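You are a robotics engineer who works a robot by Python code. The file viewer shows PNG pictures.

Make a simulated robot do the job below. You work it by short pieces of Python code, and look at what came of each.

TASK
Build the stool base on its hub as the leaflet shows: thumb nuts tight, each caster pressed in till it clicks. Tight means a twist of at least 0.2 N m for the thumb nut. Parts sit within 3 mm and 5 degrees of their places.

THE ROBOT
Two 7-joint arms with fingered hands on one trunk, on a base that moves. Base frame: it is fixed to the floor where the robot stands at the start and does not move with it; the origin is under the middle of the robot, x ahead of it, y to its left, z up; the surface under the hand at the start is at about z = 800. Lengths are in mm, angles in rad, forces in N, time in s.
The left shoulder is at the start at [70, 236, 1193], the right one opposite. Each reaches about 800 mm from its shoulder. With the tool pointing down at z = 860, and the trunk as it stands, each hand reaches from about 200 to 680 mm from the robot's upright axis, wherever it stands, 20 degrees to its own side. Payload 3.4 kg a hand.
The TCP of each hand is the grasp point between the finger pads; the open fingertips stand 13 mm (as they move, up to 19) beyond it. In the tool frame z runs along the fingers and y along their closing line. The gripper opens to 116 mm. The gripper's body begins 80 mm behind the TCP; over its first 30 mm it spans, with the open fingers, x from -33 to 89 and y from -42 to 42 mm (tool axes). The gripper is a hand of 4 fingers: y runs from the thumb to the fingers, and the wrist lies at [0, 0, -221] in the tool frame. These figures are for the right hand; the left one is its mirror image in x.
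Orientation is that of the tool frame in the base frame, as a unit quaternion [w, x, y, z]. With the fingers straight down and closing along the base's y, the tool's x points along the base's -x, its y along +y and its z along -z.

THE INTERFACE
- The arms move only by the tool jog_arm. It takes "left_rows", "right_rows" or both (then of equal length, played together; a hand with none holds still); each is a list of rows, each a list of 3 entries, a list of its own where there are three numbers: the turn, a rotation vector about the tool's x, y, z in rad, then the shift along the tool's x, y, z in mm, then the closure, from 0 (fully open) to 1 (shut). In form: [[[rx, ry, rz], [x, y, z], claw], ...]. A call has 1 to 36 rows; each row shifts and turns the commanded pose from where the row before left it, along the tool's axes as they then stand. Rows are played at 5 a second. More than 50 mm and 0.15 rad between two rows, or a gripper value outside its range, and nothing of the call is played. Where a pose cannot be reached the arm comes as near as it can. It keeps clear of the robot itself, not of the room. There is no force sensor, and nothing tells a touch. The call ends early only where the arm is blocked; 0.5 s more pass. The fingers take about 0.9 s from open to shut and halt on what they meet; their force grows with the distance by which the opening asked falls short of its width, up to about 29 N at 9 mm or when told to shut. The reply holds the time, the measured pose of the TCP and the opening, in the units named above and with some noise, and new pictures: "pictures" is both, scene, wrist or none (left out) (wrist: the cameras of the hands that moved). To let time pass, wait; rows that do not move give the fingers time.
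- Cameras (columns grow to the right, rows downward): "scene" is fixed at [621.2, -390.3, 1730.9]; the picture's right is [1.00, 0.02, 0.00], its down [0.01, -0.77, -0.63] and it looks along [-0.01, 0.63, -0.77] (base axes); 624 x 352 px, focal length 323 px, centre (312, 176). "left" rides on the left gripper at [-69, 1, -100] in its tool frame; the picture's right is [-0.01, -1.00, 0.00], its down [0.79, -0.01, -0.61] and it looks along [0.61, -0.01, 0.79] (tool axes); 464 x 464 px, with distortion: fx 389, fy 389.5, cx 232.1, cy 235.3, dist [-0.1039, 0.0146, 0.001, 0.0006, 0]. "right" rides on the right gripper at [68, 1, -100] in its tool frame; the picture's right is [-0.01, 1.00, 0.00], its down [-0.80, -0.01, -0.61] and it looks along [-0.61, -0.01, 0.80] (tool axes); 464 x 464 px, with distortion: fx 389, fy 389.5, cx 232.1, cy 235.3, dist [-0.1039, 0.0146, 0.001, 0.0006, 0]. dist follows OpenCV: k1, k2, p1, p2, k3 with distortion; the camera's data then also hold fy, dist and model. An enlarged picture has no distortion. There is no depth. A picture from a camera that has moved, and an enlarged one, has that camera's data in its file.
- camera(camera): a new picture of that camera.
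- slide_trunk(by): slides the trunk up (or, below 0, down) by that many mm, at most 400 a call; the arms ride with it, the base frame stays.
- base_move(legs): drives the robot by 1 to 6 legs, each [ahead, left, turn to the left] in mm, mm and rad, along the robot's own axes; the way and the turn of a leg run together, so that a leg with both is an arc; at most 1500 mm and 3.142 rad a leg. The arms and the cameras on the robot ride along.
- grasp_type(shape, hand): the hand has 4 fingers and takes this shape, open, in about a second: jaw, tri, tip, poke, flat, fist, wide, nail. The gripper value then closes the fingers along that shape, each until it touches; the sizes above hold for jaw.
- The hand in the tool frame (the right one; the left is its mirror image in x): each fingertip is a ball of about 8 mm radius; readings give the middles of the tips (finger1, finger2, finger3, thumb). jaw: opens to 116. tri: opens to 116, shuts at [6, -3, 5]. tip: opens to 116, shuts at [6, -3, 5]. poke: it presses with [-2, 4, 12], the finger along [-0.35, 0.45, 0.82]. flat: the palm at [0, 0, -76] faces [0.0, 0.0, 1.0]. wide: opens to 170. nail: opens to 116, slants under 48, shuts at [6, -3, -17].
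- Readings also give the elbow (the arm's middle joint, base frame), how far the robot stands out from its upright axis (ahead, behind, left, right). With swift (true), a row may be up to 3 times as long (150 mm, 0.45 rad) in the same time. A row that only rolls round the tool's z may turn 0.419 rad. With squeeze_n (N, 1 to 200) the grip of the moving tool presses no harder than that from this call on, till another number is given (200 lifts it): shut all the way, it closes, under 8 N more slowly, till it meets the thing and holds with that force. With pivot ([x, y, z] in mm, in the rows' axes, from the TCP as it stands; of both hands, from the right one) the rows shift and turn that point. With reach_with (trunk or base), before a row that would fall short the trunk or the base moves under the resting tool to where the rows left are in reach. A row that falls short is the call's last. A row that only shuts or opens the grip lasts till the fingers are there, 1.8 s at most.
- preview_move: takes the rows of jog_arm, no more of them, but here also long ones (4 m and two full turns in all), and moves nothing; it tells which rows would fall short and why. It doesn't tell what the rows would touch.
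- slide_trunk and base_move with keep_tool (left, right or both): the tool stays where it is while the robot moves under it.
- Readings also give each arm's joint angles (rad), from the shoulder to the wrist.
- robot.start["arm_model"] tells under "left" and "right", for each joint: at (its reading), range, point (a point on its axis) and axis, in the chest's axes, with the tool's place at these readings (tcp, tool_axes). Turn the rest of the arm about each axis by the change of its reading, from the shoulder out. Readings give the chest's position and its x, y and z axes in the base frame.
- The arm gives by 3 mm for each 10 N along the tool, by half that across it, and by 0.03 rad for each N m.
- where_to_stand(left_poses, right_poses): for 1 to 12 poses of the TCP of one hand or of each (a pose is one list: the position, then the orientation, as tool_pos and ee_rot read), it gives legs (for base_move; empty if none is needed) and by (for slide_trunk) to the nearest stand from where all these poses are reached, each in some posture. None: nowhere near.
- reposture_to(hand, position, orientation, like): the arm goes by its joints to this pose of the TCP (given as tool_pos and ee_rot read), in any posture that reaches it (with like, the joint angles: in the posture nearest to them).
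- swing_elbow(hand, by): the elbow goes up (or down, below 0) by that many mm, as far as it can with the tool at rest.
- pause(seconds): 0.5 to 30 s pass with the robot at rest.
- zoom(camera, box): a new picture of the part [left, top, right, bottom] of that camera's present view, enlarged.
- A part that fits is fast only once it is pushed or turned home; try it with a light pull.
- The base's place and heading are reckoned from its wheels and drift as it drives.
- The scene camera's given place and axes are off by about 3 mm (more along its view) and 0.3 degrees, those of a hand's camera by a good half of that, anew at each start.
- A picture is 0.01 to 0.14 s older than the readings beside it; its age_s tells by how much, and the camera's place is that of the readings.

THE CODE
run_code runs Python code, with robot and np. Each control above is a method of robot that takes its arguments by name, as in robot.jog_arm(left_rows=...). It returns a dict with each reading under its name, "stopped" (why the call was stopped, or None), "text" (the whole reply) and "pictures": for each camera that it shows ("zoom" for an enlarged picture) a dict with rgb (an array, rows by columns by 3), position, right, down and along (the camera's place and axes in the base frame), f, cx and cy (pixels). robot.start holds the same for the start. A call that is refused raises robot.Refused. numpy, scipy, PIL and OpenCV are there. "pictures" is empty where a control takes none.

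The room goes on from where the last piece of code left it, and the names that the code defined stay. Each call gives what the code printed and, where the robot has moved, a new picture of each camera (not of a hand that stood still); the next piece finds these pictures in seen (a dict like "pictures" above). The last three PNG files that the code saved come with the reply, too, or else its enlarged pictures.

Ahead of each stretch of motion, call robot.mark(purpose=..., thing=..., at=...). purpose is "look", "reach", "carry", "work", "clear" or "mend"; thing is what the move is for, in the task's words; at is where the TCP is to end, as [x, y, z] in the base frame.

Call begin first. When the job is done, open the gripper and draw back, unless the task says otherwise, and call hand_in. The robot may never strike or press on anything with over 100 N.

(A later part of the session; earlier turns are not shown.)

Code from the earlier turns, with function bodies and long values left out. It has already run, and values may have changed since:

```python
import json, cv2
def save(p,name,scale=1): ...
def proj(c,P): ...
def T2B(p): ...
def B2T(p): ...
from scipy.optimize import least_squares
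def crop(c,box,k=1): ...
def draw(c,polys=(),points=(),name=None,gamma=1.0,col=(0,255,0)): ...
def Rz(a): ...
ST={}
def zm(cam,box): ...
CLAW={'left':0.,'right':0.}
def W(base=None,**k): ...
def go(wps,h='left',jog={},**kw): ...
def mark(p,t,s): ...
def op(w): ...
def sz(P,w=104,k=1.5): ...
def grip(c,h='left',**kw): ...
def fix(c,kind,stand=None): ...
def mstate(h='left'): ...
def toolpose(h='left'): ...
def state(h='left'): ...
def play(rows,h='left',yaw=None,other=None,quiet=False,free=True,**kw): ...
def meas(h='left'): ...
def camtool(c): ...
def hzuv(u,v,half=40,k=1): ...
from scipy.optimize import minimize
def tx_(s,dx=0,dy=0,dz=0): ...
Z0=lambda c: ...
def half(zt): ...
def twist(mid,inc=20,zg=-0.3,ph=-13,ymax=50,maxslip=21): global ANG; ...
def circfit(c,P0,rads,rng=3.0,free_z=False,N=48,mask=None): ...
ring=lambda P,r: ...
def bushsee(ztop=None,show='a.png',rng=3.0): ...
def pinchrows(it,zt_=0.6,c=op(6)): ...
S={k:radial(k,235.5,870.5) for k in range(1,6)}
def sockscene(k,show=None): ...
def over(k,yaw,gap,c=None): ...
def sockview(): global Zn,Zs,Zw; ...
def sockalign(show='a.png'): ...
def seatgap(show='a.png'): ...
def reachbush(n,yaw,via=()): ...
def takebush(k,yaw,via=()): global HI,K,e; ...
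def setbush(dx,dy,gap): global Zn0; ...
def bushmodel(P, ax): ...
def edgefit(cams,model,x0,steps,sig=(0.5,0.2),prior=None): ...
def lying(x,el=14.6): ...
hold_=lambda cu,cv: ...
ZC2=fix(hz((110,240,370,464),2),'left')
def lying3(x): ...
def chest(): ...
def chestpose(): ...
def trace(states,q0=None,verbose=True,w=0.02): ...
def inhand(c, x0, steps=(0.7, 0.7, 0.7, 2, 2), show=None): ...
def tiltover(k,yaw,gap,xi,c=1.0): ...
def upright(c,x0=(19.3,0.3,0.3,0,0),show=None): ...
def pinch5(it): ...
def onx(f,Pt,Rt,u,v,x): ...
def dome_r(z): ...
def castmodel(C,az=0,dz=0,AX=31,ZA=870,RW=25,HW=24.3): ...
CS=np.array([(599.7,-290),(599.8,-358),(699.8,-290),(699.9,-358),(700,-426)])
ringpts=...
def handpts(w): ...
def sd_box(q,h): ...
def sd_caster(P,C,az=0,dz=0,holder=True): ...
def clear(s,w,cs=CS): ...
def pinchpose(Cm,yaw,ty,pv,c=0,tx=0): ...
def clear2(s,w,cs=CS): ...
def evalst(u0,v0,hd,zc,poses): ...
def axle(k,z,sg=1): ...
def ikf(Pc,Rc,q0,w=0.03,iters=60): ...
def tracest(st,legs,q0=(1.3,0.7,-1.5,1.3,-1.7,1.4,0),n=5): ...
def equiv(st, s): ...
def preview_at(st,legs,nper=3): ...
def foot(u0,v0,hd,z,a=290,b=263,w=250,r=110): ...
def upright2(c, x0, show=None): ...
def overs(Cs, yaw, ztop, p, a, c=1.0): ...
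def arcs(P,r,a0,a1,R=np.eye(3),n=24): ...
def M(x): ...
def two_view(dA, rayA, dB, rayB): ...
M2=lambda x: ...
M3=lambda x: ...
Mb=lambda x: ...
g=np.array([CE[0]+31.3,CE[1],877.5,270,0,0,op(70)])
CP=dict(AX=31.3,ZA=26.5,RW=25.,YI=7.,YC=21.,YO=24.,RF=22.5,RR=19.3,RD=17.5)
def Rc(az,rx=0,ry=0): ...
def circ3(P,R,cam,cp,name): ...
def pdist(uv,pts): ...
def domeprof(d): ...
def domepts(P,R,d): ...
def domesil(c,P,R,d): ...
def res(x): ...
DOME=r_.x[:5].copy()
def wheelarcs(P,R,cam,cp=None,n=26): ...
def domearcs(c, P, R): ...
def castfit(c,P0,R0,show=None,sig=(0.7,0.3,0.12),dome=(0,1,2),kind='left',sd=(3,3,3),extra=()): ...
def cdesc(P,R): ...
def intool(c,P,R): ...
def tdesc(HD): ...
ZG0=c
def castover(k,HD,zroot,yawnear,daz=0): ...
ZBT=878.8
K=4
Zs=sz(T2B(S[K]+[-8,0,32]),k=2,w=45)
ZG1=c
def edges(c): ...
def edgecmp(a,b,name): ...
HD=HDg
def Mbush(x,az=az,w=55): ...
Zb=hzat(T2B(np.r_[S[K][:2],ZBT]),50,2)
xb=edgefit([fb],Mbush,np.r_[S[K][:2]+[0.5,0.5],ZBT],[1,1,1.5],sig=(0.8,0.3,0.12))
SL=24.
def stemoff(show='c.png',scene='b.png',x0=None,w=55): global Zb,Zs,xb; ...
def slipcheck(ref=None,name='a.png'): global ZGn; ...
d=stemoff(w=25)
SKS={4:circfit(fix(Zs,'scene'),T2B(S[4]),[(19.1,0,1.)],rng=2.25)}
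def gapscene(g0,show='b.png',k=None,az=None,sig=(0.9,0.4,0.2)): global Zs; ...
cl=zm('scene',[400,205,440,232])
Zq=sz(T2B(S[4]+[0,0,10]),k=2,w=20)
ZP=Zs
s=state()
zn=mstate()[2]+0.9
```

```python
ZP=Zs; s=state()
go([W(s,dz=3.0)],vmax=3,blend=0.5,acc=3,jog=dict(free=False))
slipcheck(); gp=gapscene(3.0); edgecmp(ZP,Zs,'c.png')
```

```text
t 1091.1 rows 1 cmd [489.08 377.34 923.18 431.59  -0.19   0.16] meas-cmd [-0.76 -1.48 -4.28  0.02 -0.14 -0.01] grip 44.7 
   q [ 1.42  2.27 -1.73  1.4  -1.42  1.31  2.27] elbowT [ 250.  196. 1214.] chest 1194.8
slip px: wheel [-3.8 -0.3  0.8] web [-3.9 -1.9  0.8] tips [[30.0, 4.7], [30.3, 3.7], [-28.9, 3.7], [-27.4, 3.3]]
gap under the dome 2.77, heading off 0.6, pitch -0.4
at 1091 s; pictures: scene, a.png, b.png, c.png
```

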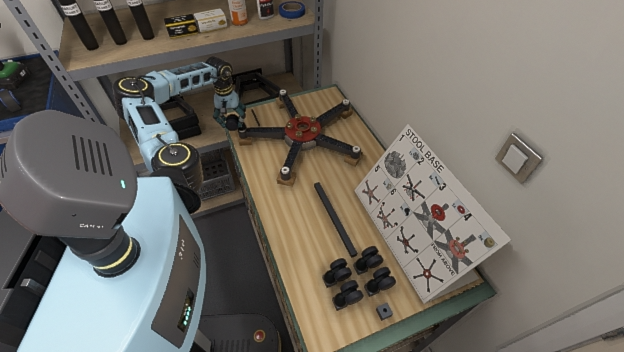

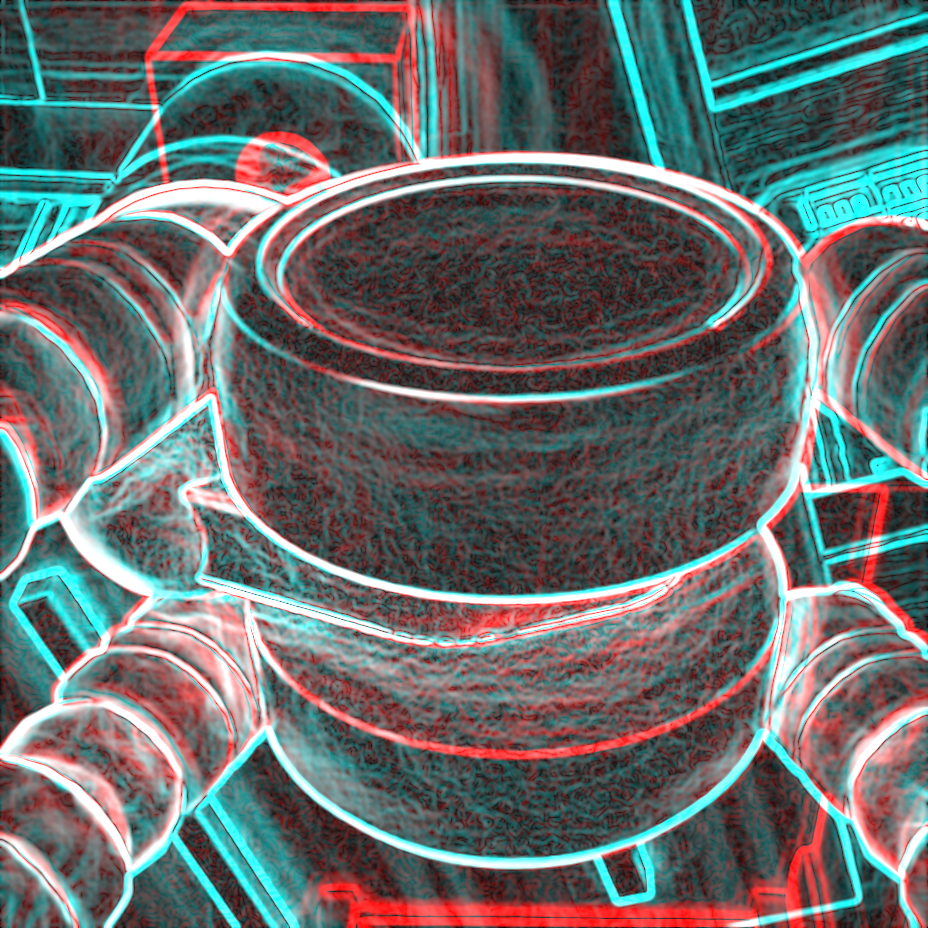

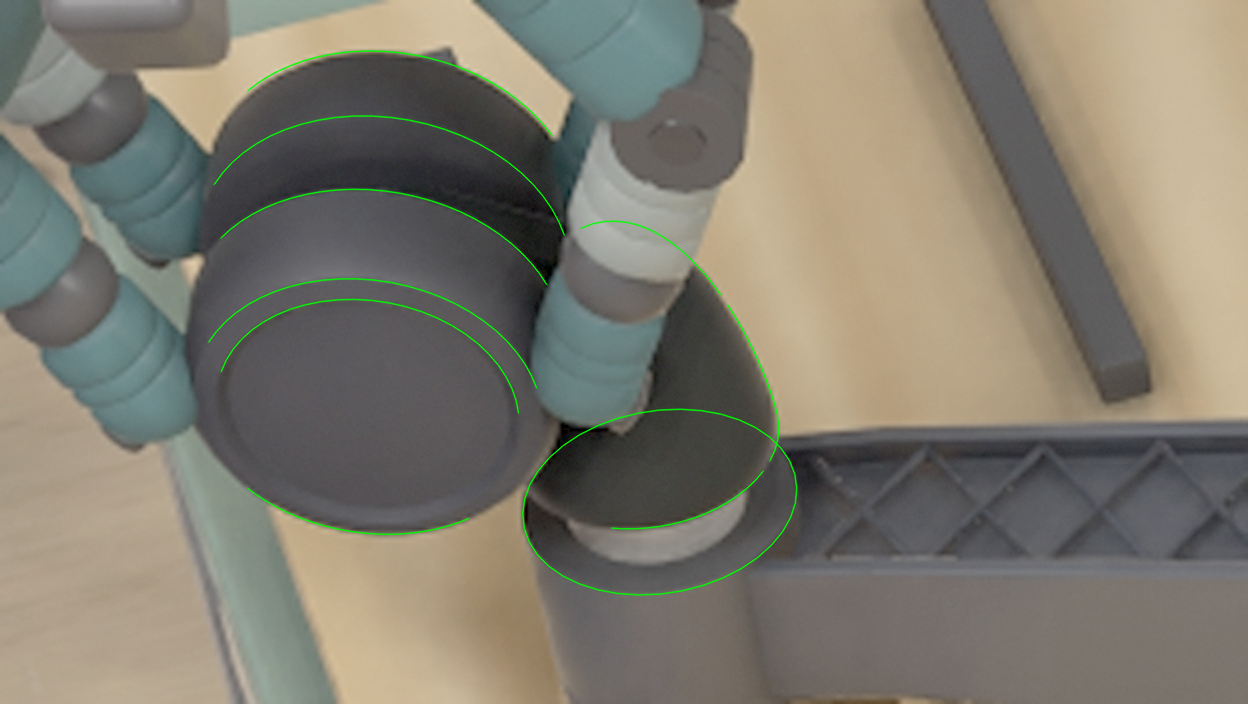

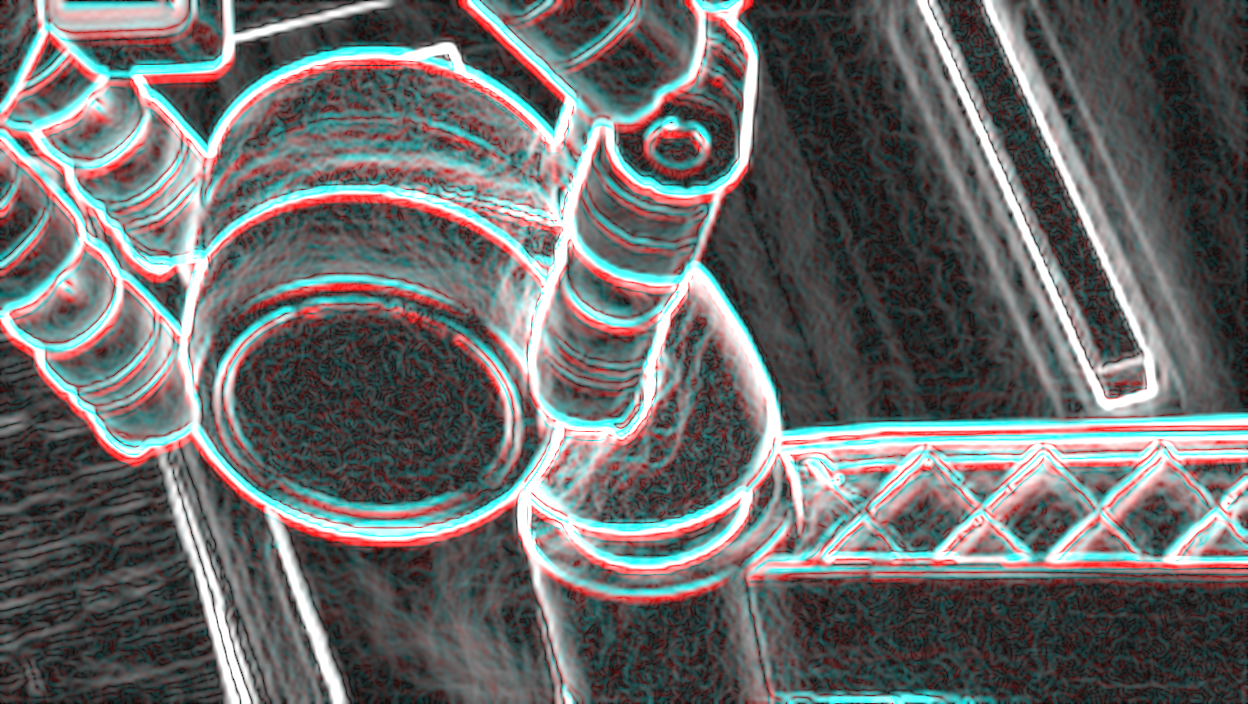

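```python
fz=fix(ZC2,'left')
cor={'bN':(274,137),'bR':(459,236),'bL':(156,268),'tN':(258,262),'tR':(461,362),'tL':(127,392)}
def hc(x):
    C=np.array(x[:2]); w=x[2]/2; R2=Rz(np.radians(x[4]))[:2,:2]; o={}
    for n,dd in (('N',(-1,1)),('R',(1,1)),('L',(-1,-1))):
        q=C+R2@(np.array(dd)*w); o['b'+n]=T2B([*q,815.3]); o['t'+n]=T2B([*q,815.3+x[3]])
    return o
r_=least_squares(lambda x:np.concatenate([proj(fz,hc(x)[n])-cor[n] for n in cor]),[598,-288,31.5,24,0]); print(r_.x.round(2),r_.fun.round(1)); xh=r_.x
PZ={'rec':[tuple(p_) for p_ in ringpts],'face':[(458,500),(470,440),(465,580),(490,650),(530,712),(590,772)],'nin':[(357,610),(362,570),(385,510),(365,680),(400,745)]}
DZ=[(290,293),(230,300),(180,328),(150,380),(148,440),(160,530),(182,600),(215,650),(260,670),(300,665),(340,298),(400,330),(430,385),(428,440)]
def res(x):
    P=T2B([xh[0]+x[0],xh[1]+x[1],x[2]]); R=Rc(x[3],x[4],x[5]); out=[]; k=np.linalg.norm(P-fz['position'])/fz['f']
    for nm in PZ: out+=list(pdist(proj(fz,circ3(P,R,fz['position'],CP,nm)),PZ[nm])*k/0.2)
    out+=list(pdist(domesil(fz,P,R,DOME)[1],DZ)*k/0.2)
    return np.r_[out,x[0]/0.3,x[1]/0.3,x[4]/0.7,x[5]/0.7]
r_=least_squares(res,[0,0,838,0,0,0],loss='soft_l1'); print(r_.x.round(2),'root over holder top',r_.x[2]-815.3-xh[3],(r_.fun*0.2).round(1))
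P=T2B([xh[0]+r_.x[0],xh[1]+r_.x[1],r_.x[2]]); R=Rc(*r_.x[3:])
draw(fz,polys=[domesil(fz,P,R,DOME)[0]]+[circ3(P,R,fz['position'],CP,n) for n in PZ],points=list(hc(xh).values()),name='a.png',gamma=0.55)
save(crop(crop(ZC2,(100,200,500,450),1),(0,0,400,250),3),'b.png')
```

```text
[ 599.58 -285.32   31.37   22.8     0.62] [ 0.4 -0.2 -0.6  1.4  0.6 -1.  -1.5 -2.1  0.2  0.9  1.   1.1]
[  1.1   -1.72 838.24  -0.78  -1.93  -1.06] root over holder top 0.14300805883887335 [ 0.1 -0.1  0.7  0.8  0.9  0.6 -0.1 -0.2  0.6  1.2  0.8  0.1  0.1  0.2 -0.3 -1.2 -0.5 -0.7 -0.4 -0.  -0.1  0.5  1.  -0.9  0.1 -0.1 -0.1  0.2 -0.   0.1  0.4
  0.3 -0.1 -0.1 -0.2 -0.4 -0.2  0.2 -0.1  0.7 -1.1 -0.6 -0.3]
at 1091 s; pictures: a.png, b.png
```

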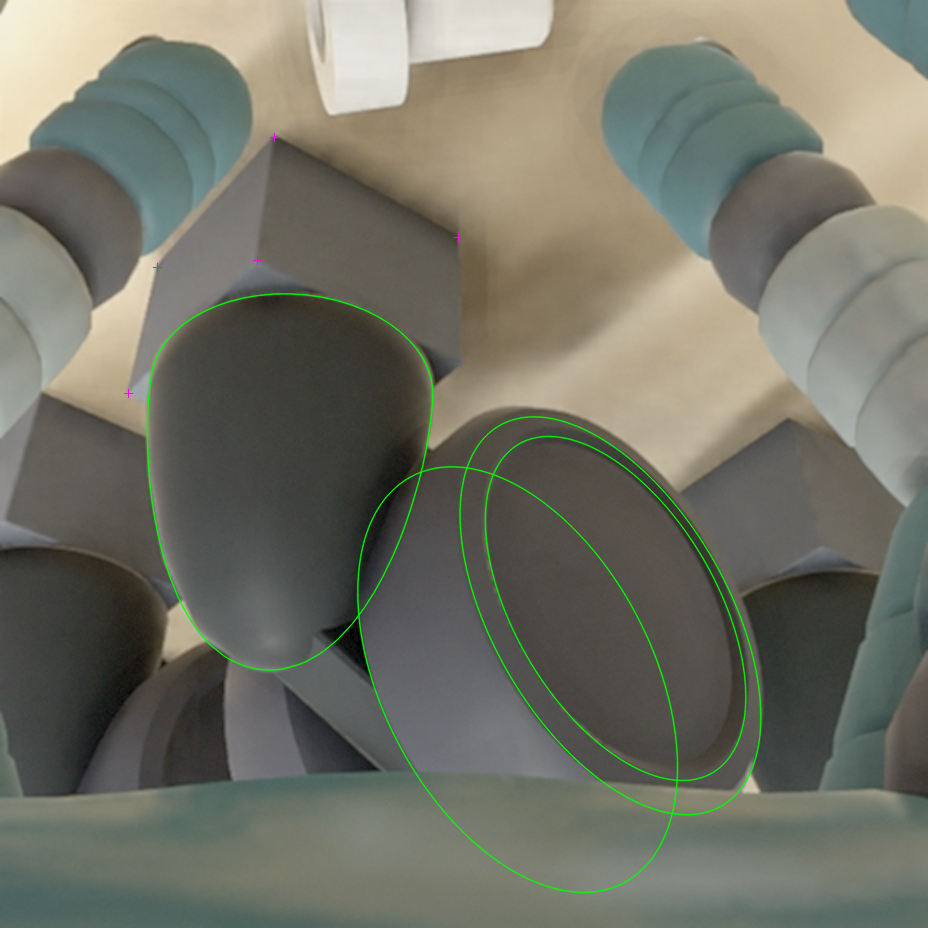

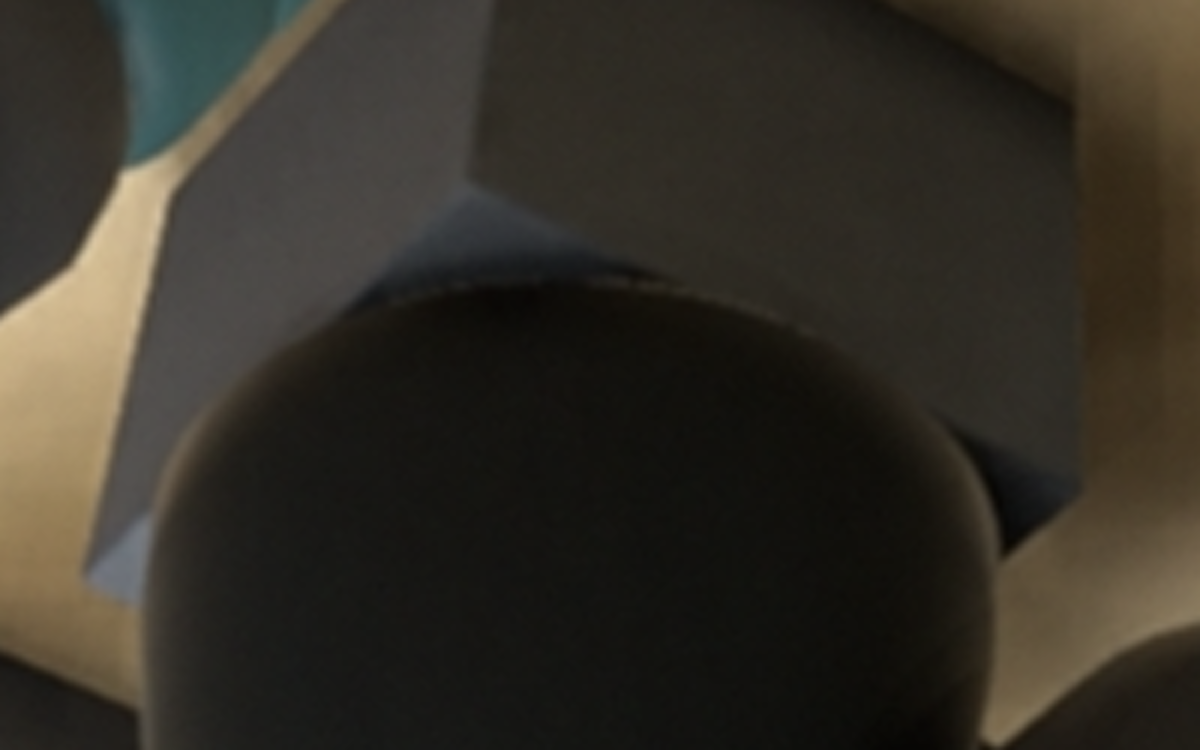

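```python
def res(x):
    P=T2B([xh[0],xh[1],x[0]]); k=np.linalg.norm(P-fz['position'])/fz['f']
    return pdist(domesil(fz,P,Rc(0,x[1],x[2]),DOME)[1],DZ)*k/0.2
r_=least_squares(res,[839,0,0]); print(r_.x.round(2),'root over holder top',r_.x[0]-815.3-xh[3],(r_.fun*0.2).round(1))
# the emptied holder in the picture after the lift
fe=fix(ZG1,'left'); cor2={'bL':(187,7),'bR':(410,9),'tL':(149,56),'tR':(398,57)}
def hc2(x): return {n:T2B([x[0]+(-1 if n[1]=='L' else 1)*15.7,x[1]+15.7,x[2]+(x[3] if n[0]=='t' else 0)]) for n in cor2}
r2=least_squares(lambda x:np.concatenate([proj(fe,hc2(x)[n])-cor2[n] for n in cor2]),[700,-426,815.3,23]); print(r2.x.round(2),r2.fun.round(1))
```

```text
[838.41   1.65   2.29] root over holder top 0.3112447320708185 [ 0.   0.   0.6  0.2  0.1  0.2  0.  -0.2  0.1  0.3 -0.2  0.4  0.5 -0. ]
[ 699.92 -424.97  817.87   23.1 ] [-0.9 -1.1  0.5  0.5  0.9 -1.2 -0.4  1.7]
at 1091 s; pictures: none, as the robot has not moved
```

```python
s=state(); mark('clear','caster',W(s,z=960))
go([W(s,z=918.0)],vmax=3,blend=0.5,acc=3,jog=dict(free=False))
grip(op(68),quiet=True)
gp=gapscene(2.0); ZP=Zs
SK4=circfit(fix(Zs,'scene'),SKS[4],[(19.1,0,1.)],rng=1.5); print(B2T(SK4-SKS[4]))
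c=hzuv(215,200,125,2); Pt,Rt=camtool(c); P,R=castfit(c,Pt+Rt@HD[0],Rt@HD[1],show='a.png',dome=(0,2)); print(cdesc(P,R))
```

```text
t 1091.8 rows 2 cmd [489.1  377.35 917.98 431.59  -0.19   0.16] meas-cmd [ 0.42 -0.69 -1.08  0.02 -0.14 -0.01] grip 44.8 
   q [ 1.42  2.27 -1.74  1.4  -1.42  1.3   2.27] elbowT [ 248.  197. 1215.] chest 1196.1
gap under the dome 1.63, heading off 0.6, pitch -0.3
[-0.04 -0.8   0.  ]
stem root [519.4 367.  880.9] axle [489.5 376.7 910.3] heading 162.4 roll 0.3 pitch 0.2
at 1093 s; pictures: scene, left, b.png, a.png
```

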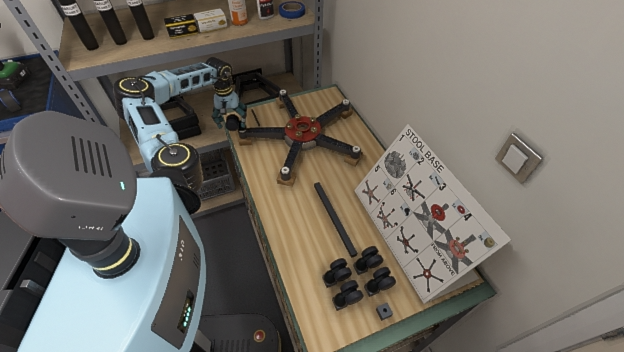

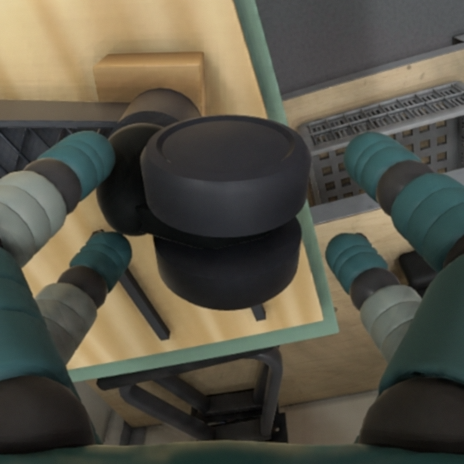

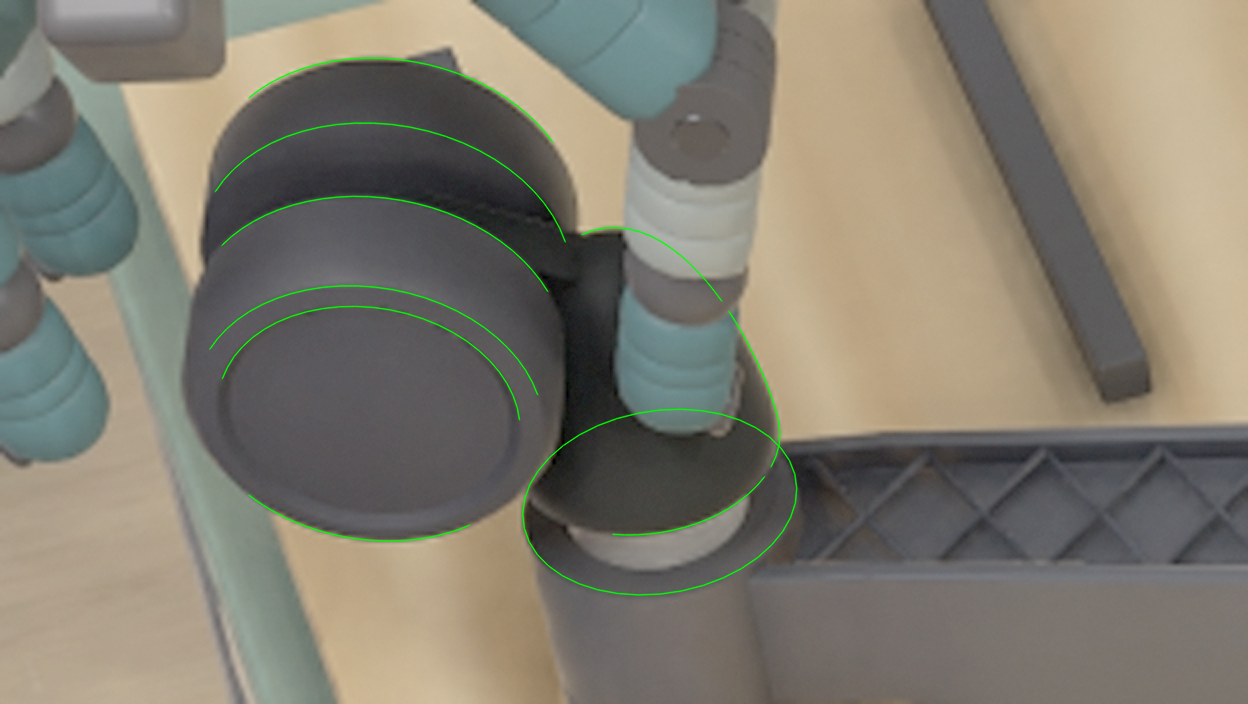

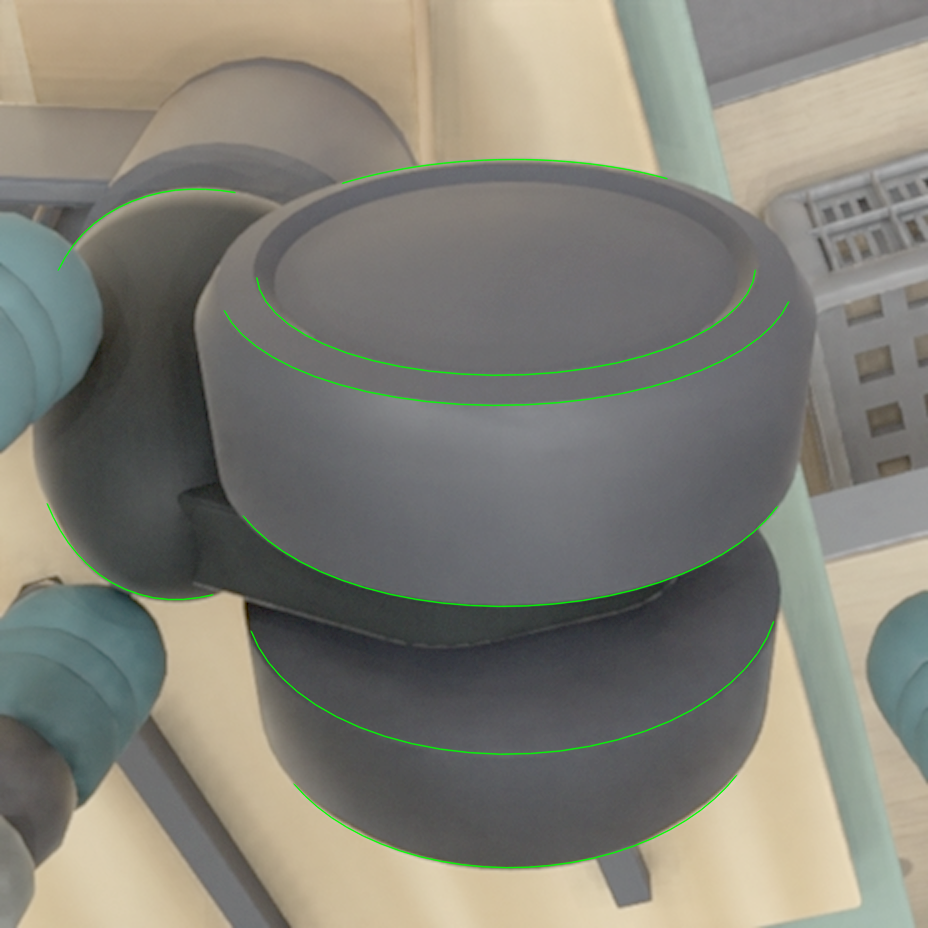

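```python
def reachcaster(C,via,yaw=270,tx=0,lift=50):
    global HD,g
    g=np.array([C[0]+31.4,C[1],875.5,yaw,tx,0,op(68)]); s=state(); mark('reach','caster',g)
    wps=([W(s,dz=lift)] if lift else [])+[W(v,c=op(68)) for v in via]+[W(g,z=938,dv=25,dyaw=2*np.sign(s[3]-yaw)),W(g,dz=15)]
    go(wps,vmax=45,blend=25,acc=9)
    c=hzuv(215,190,120,2); P,R=castfit(c,T2B([C[0],C[1],839.3]),Rc(0.5),show='a.png',sig=(1.4,0.7,0.3,0.12),dome=(0,2)); HD=intool(c,P,R); print(cdesc(P,R),tdesc(HD))
def pinchcaster(za=6.8):
    global HD,ZG0
    A=HD[0]+HD[1]@[CP['AX'],0,CP['ZA']]; d=A-[0,0.2,za]; assert np.abs(d[:2]).max()<5.5
    s=state(); go([tx_(s,d[0],d[1],d[2]*0.5),tx_(s,*d)],vmax=7,blend=2,acc=5)
    c=hzuv(215,200,125,2); Pt,Rt=camtool(c); P,R=castfit(c,Pt+Rt@(HD[0]-d),Rt@HD[1],show='b.png',dome=(0,2)); HD=intool(c,P,R); print(tdesc(HD))
    A=HD[0]+HD[1]@[CP['AX'],0,CP['ZA']]; d=A-[0,0.2,za]; assert np.abs(d).max()<3.5
    rows=[[[0,0,0],[float(round(x,1)) for x in d*0.8],CLAW['left']]] if np.abs(d).max()>1.3 else []
    play(rows+[Z0(op(30))],squeeze_n=16,quiet=True); print(ST['left_fingertips'])
    c=hzuv(215,200,125,2); Pt,Rt=camtool(c); P,R=castfit(c,Pt+Rt@(HD[0]-(d*0.8 if rows else 0)),Rt@HD[1],show='a.png',dome=(0,2)); HD=intool(c,P,R); print(tdesc(HD)); ZG0=c
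SKS[3]=circfit(fix(sz(T2B(S[3]),k=2,w=45),'scene'),T2B(S[3]),[(19.1,0,1.)],rng=2.25); print(B2T(SKS[3]))
s=state()
reachcaster(CS[3],[W(s,u=590,v=220,z=968,yaw=398,tx=0,ty=0),W(s,u=690,v=-110,z=960,yaw=320,tx=0,ty=0)])
```

```text
[604.87 105.9  870.5 ]
t 1099.3 rows 26 cmd [ 731.14 -358.36  890.95  269.99    0.02    0.05] meas-cmd [-0.36 -1.99  2.45 -0.19  0.01  0.2 ] grip 66.6 
   q [ 1.35  0.37 -1.47  1.21 -1.77  1.51  1.18] elbowT [ 585.  -92. 1138.] chest 1193.8
stem root [ 699.2 -357.3  838.9] axle [ 730.7 -356.9  868.3] heading 0.5 roll -0.3 pitch 0.2 in tool: axle [-3.49 -0.74 24.58] turn(roll,pitch,yaw) [-0.1  0.3  0.8]
at 1099 s; pictures: scene, left, a.png
```

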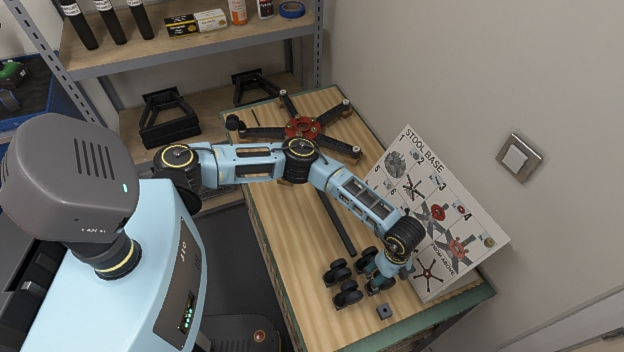

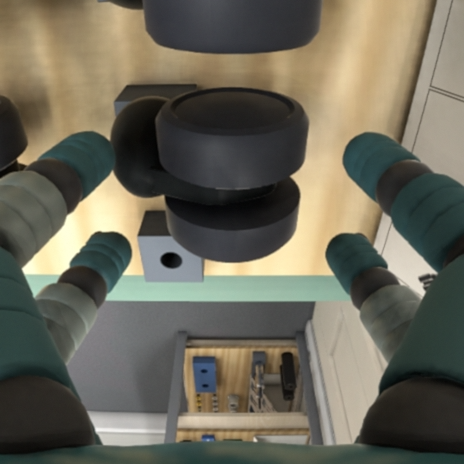

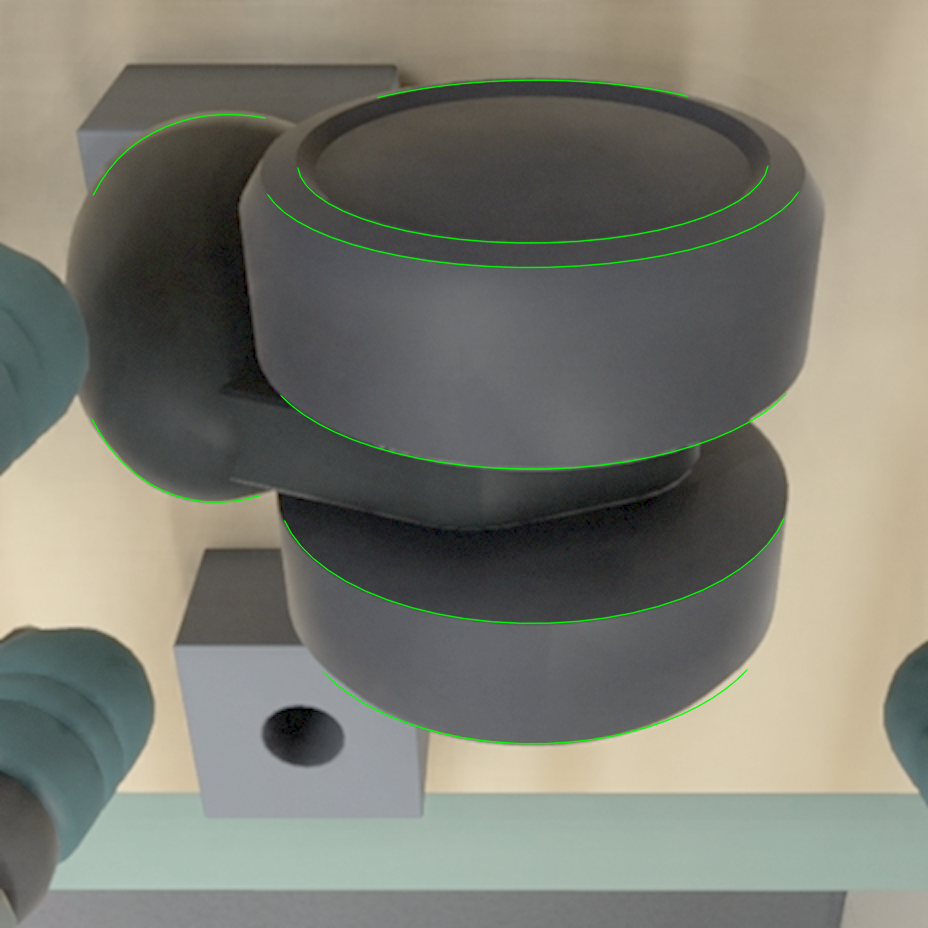

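```python
def servo_err(): 
    (p0,R0),(p1,R1)=toolpose(),meas(); return R0.T@(p1-p0)
def pinchcaster(za=6.8):
    global HD,ZG0
    A=HD[0]+HD[1]@[CP['AX'],0,CP['ZA']]; d0=A-[0,0.2,za]; d=d0+0.6*servo_err(); assert np.abs(d[:2]).max()<5.5
    s=state(); go([tx_(s,d[0],d[1],d[2]*0.5),tx_(s,*d)],vmax=7,blend=2,acc=5)
    c=hzuv(215,200,125,2); Pt,Rt=camtool(c); P,R=castfit(c,Pt+Rt@(HD[0]-d0),Rt@HD[1],show='b.png',dome=(0,2),sig=(1.2,0.6,0.3,0.12)); HD=intool(c,P,R); print(tdesc(HD))
    A=HD[0]+HD[1]@[CP['AX'],0,CP['ZA']]; d=A-[0,0.2,za]; assert np.abs(d).max()<3.5
    rows=[[[0,0,0],[float(round(x,1)) for x in d*0.8],CLAW['left']]] if np.abs(d).max()>1.3 else []
    play(rows+[Z0(op(30))],squeeze_n=16,quiet=True); print(ST['left_fingertips'])
    c=hzuv(215,200,125,2); Pt,Rt=camtool(c); P,R=castfit(c,Pt+Rt@(HD[0]-(d*0.8 if rows else 0)),Rt@HD[1],show='a.png',dome=(0,2)); HD=intool(c,P,R); print(tdesc(HD)); ZG0=c
pinchcaster()
```

```text
t 1100.4 rows 3 cmd [ 731.95 -356.19  874.82  269.99    0.02    0.07] meas-cmd [ 0.78 -0.54  0.58 -0.19 -0.05  0.09] grip 66.6 
   q [ 1.32  0.37 -1.49  1.2  -1.79  1.48  1.16] elbowT [ 583.  -93. 1134.] chest 1193.8
in tool: axle [0.14 0.38 7.85] turn(roll,pitch,yaw) [-0.1  0.8  0.6]
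[[-18.6, 31.2, 5.0], [18.5, 30.8, 5.1], [19.4, -29.1, 3.4], [-19.2, -28.6, 4.6]]
in tool: axle [0.43 0.92 7.64] turn(roll,pitch,yaw) [0.  0.5 1.1]
at 1102 s; pictures: scene, left, b.png, a.png
```

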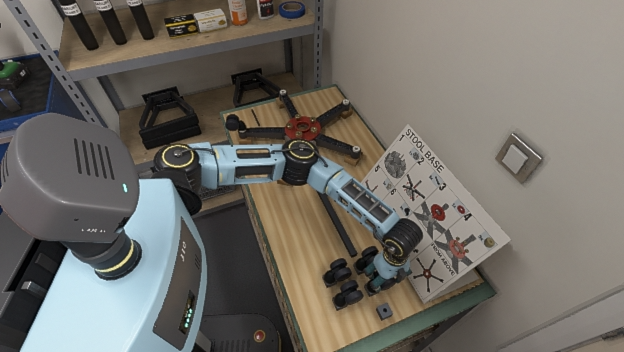

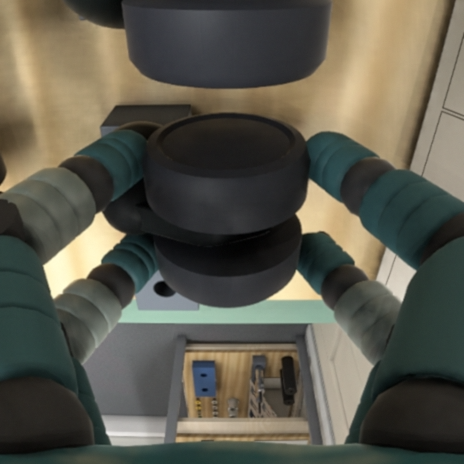

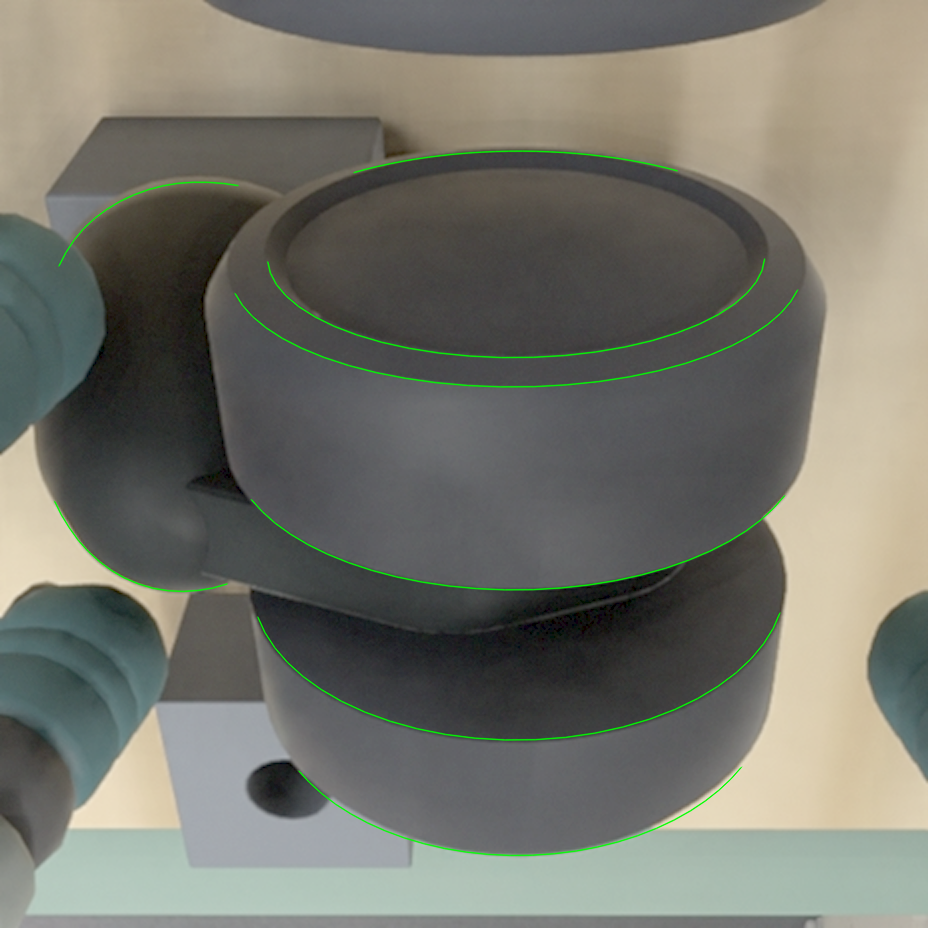

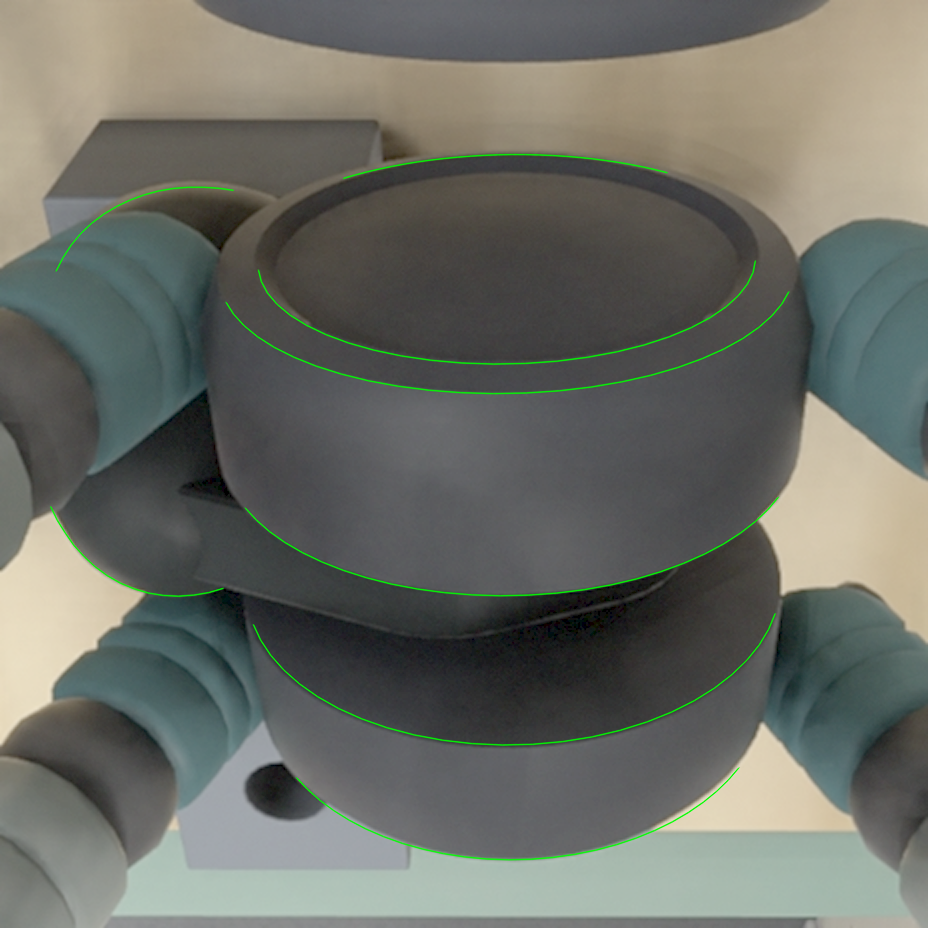

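```python
def carrycaster(k,yaw,via,gap=8):
    global K,HD,ZG1,d
    K=k; s1=castover(k,HD,ZBT+SL+gap,yaw); s=state(); print('over',s1.round(1)); mark('carry','caster',W(s1,dz=-gap-4))
    wps=([W(s,z=972)] if s[2]<930 else [])+[W(s1,u=v[0],v=v[1],z=v[2],yaw=v[3]) for v in via]
    dv=wps[-1][:2]-s1[:2] if wps else s[:2]-s1[:2]; dv=dv/np.linalg.norm(dv)*16
    wps+=[W(s1,dz=14,du=dv[0],dv=dv[1],dyaw=np.sign(s[3]-s1[3])*3),s1]
    go(wps,vmax=40,blend=25,acc=5.5)
    ZG1=hzuv(215,200,125,2); slipcheck(ZG0)
    d=stemoff()
carrycaster(3,144,[(680,-130,972,205)])
```

```text
over [586.3  79.4 947.9 143.    0.5   0.    0.7]
t 1107.5 rows 24 cmd [586.05  79.15 948.06 142.97   0.43   0.03] meas-cmd [-1.71 -1.94  0.74 -0.14  0.03 -0.08] grip 44.2 
   q [ 1.4   2.05 -1.54  2.23 -1.58  1.42 -1.7 ] elbowT [ 310.  204. 1217.] chest 1197.7
slip px: wheel [-1.9 -2.9  0.6] web [-0.2 -7.1  0.8] tips [[31.2, 5.0], [30.8, 5.1], [-29.1, 3.4], [-28.6, 4.6]]
bushing top [604.26 104.57 882.2 ] from stem end [ 1.84  0.79 -3.36] lean [-0.1  0.1]
at 1108 s; pictures: scene, left, a.png, c.png, b.png
```

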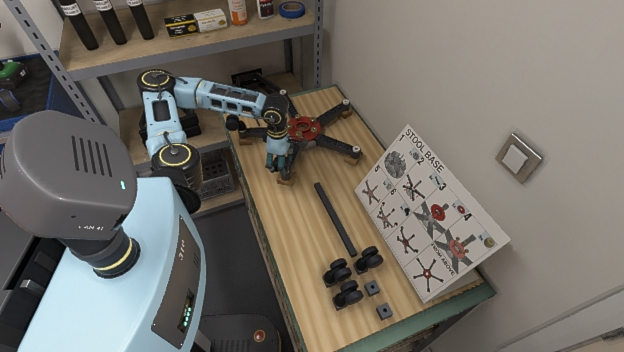

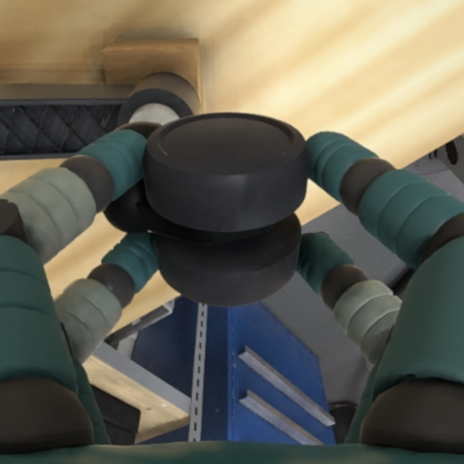

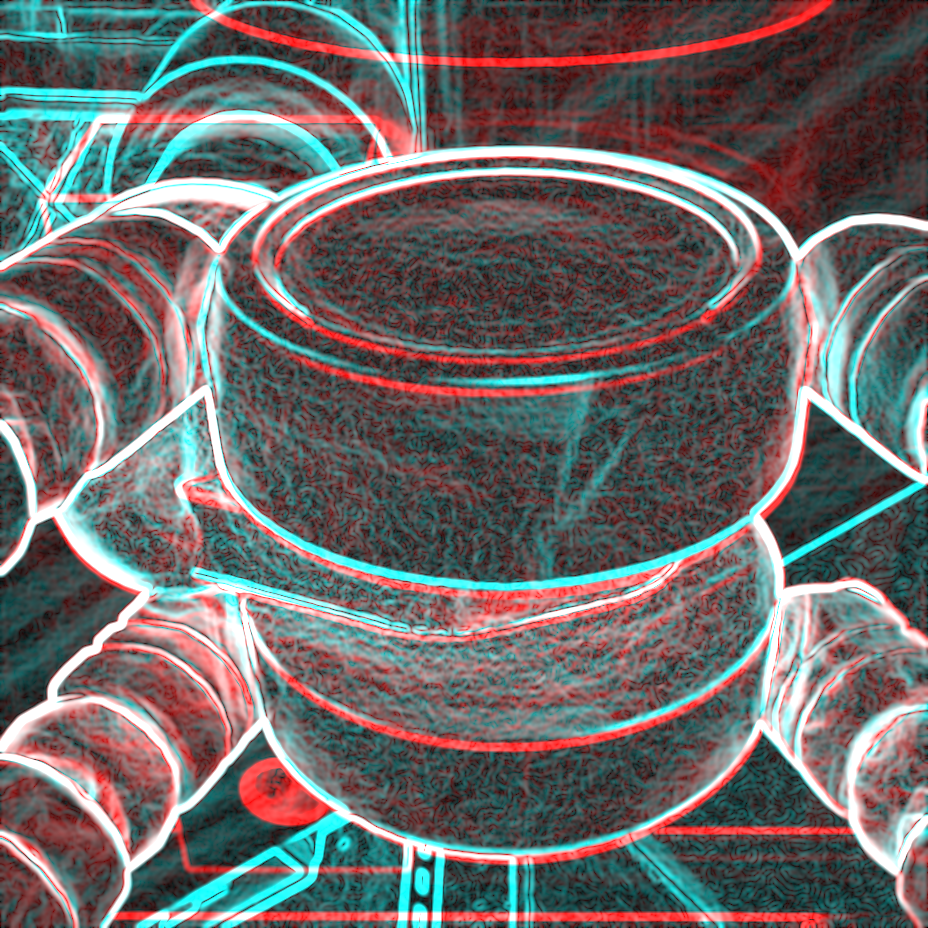

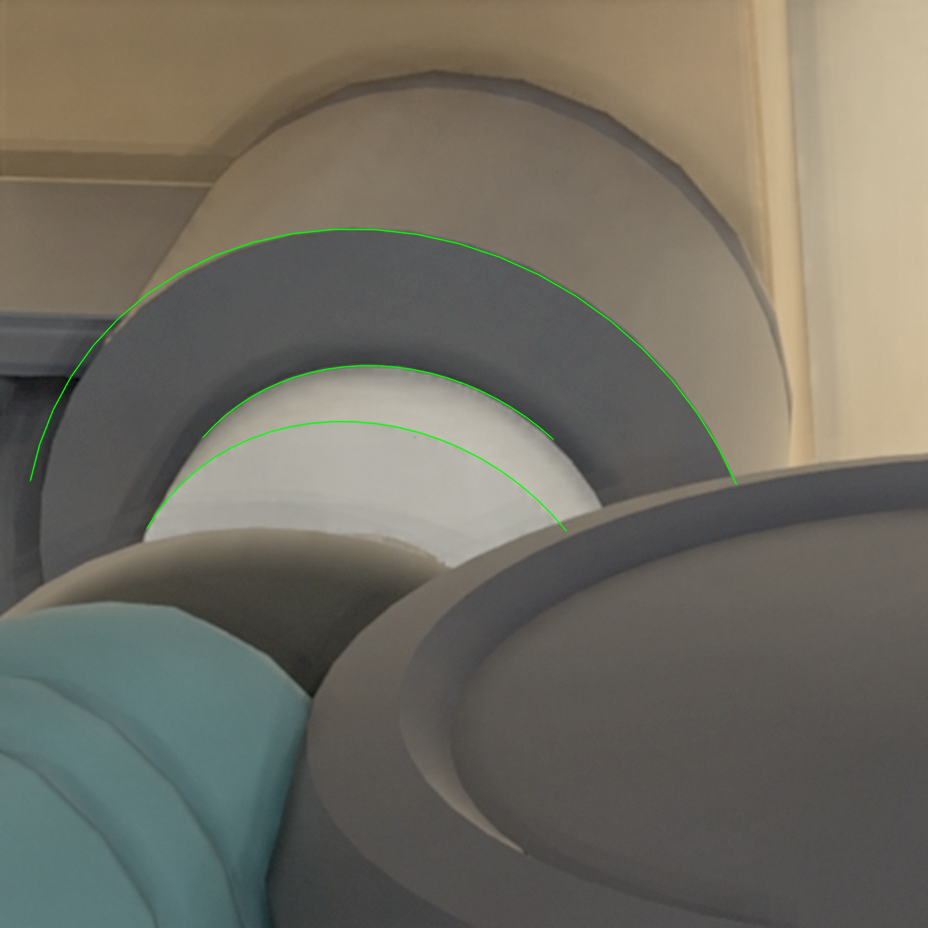

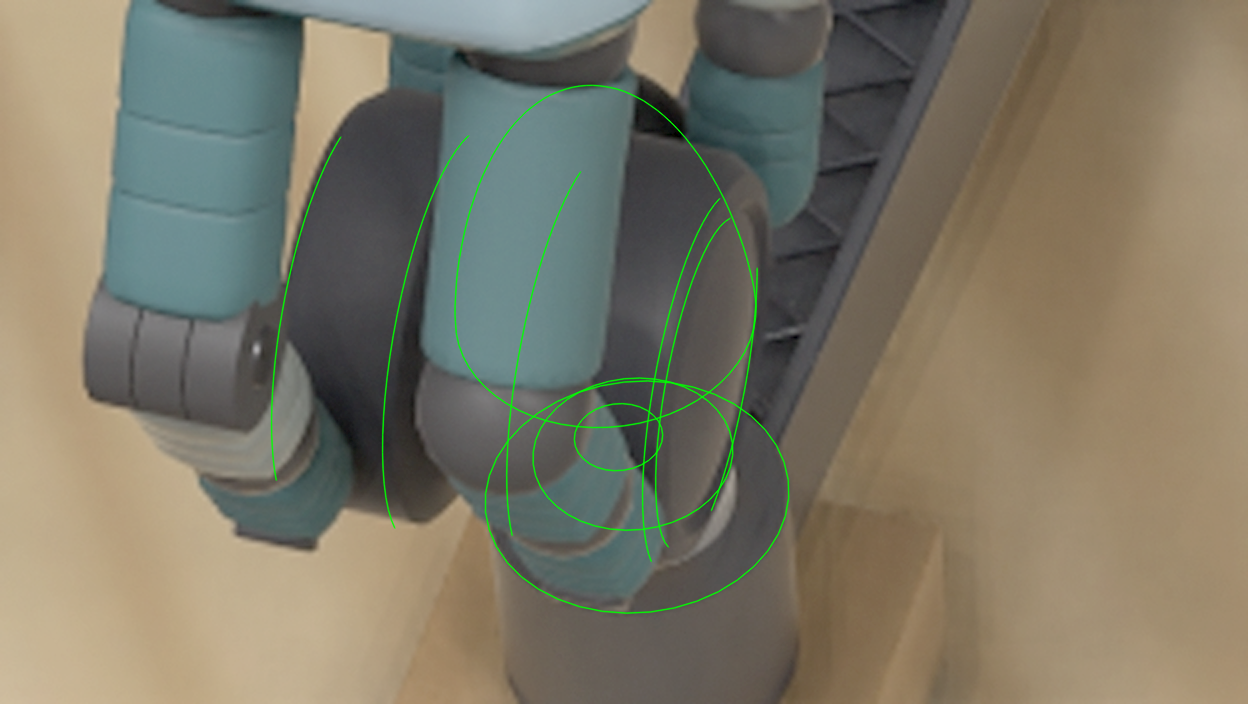

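```python
def escore(c,sig):
    im=np.log(c['rgb'].astype(np.float32)+8); g=cv2.GaussianBlur(im,(0,0),sig); G=(cv2.Sobel(g,cv2.CV_32F,1,0),cv2.Sobel(g,cv2.CV_32F,0,1))
    def sc(M):
        tot=0
        for Pl in M:
            uv=proj(c,Pl); e=np.diff(uv,axis=0); n=np.c_[e[:,1],-e[:,0]]; n/=np.linalg.norm(n,axis=1)[:,None]+1e-9; p=(uv[1:]+uv[:-1])/2
            mx=p[:,0].astype(np.float32)[None]; my=p[:,1].astype(np.float32)[None]
            g=cv2.remap(G[0],mx,my,cv2.INTER_LINEAR)[0]*n[:,:1]+cv2.remap(G[1],mx,my,cv2.INTER_LINEAR)[0]*n[:,1:]
            tot+=np.sqrt(np.abs(g).sum(1)+1e-3).mean()
        return tot
    return sc
def sockfit(fb,x0,w=50,zs=np.arange(-4,4.1,1.0),show=None,pre=True):
    az=(state()[3]+180)%360
    def Mb(x): Pb=T2B(x[:3]); return [arcs(Pb-[0,0,8.2],19.1,az-70,az-20),arcs(Pb-[0,0,8.2],19.1,az-20,az+35),arcs(Pb-[0,0,8.2],19.1,az+35,az+92),arcs(Pb-[0,0,8.1],12.5,az-45,az+45)]+([arcs(Pb,12.5,az-w,az+w)] if w else [])
    x=np.array(x0,float)
    if pre: x[:2]=edgefit([fb],lambda y:Mb([y[0],y[1],x0[2]]),x0[:2],[1.5,1.5],sig=(1.0,0.4,0.2))
    r=B2T(T2B(x)-fb['position']); r/=r[2]; sc=escore(fb,2.5); L=[]
    for dz in zs:
        y0=x+r*dz; o=minimize(lambda y:-sc(Mb([y[0],y[1],y0[2]])),y0[:2],method='Nelder-Mead',options=dict(initial_simplex=np.vstack([y0[:2],y0[:2]+np.eye(2)*0.3]),xatol=0.02,fatol=1e-4)); L.append((o.fun,*o.x,y0[2]))
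    L=np.array(L); i=L[:,0].argmin(); print('  depth scan',(-L[:,0]).round(2))
    xb=L[i,1:]
    if 0<i<len(L)-1:
        t=0.5*(L[i-1,0]-L[i+1,0])/(L[i-1,0]-2*L[i,0]+L[i+1,0]); xb=xb+t*(L[i+1,1:]-L[i-1,1:])/2
    if show: draw(fb,polys=Mb(xb),name=show,gamma=0.6)
    return xb
def stemoff(show='c.png',w=50):
    global Zb,xb
    Zb=hzuv(165,115,50,2); fb=fix(Zb,'left'); Pt,Rt=camtool(Zb); P,R=Pt+Rt@HD[0],Rt@HD[1]; E=P-SL*R[:,2]
    xb=sockfit(fb,np.r_[B2T(E)[:2],ZBT],w=w,show=show)
    d=xb-B2T(E); print('bushing top',xb.round(2),'from stem end',d.round(2),'lean',np.degrees(B2T(R[:,2])[:2]).round(1)); return d
Pt,Rt=camtool(ZG1); P,R=castfit(ZG1,Pt+Rt@HD[0],Rt@HD[1],show='a.png',dome=(0,2),sig=(0.4,0.2,0.12),sd=(1.5,1,1.5)); HDn=intool(ZG1,P,R); print(tdesc(HD),'\n',tdesc(HDn)); HDo=HD; HD=HDn
d=stemoff()
```

```text
in tool: axle [0.43 0.92 7.64] turn(roll,pitch,yaw) [0.  0.5 1.1] 
 in tool: axle [0.09 1.19 8.1 ] turn(roll,pitch,yaw) [-0.3  0.7  0.8]
  depth scan [4.54 5.   5.18 5.26 5.21 5.05 5.07 5.06 5.03]
bushing top [603.52 105.78 877.91] from stem end [ 0.7   1.76 -7.29] lean [ 0.1 -0.3]
at 1108 s; pictures: a.png, c.png
```

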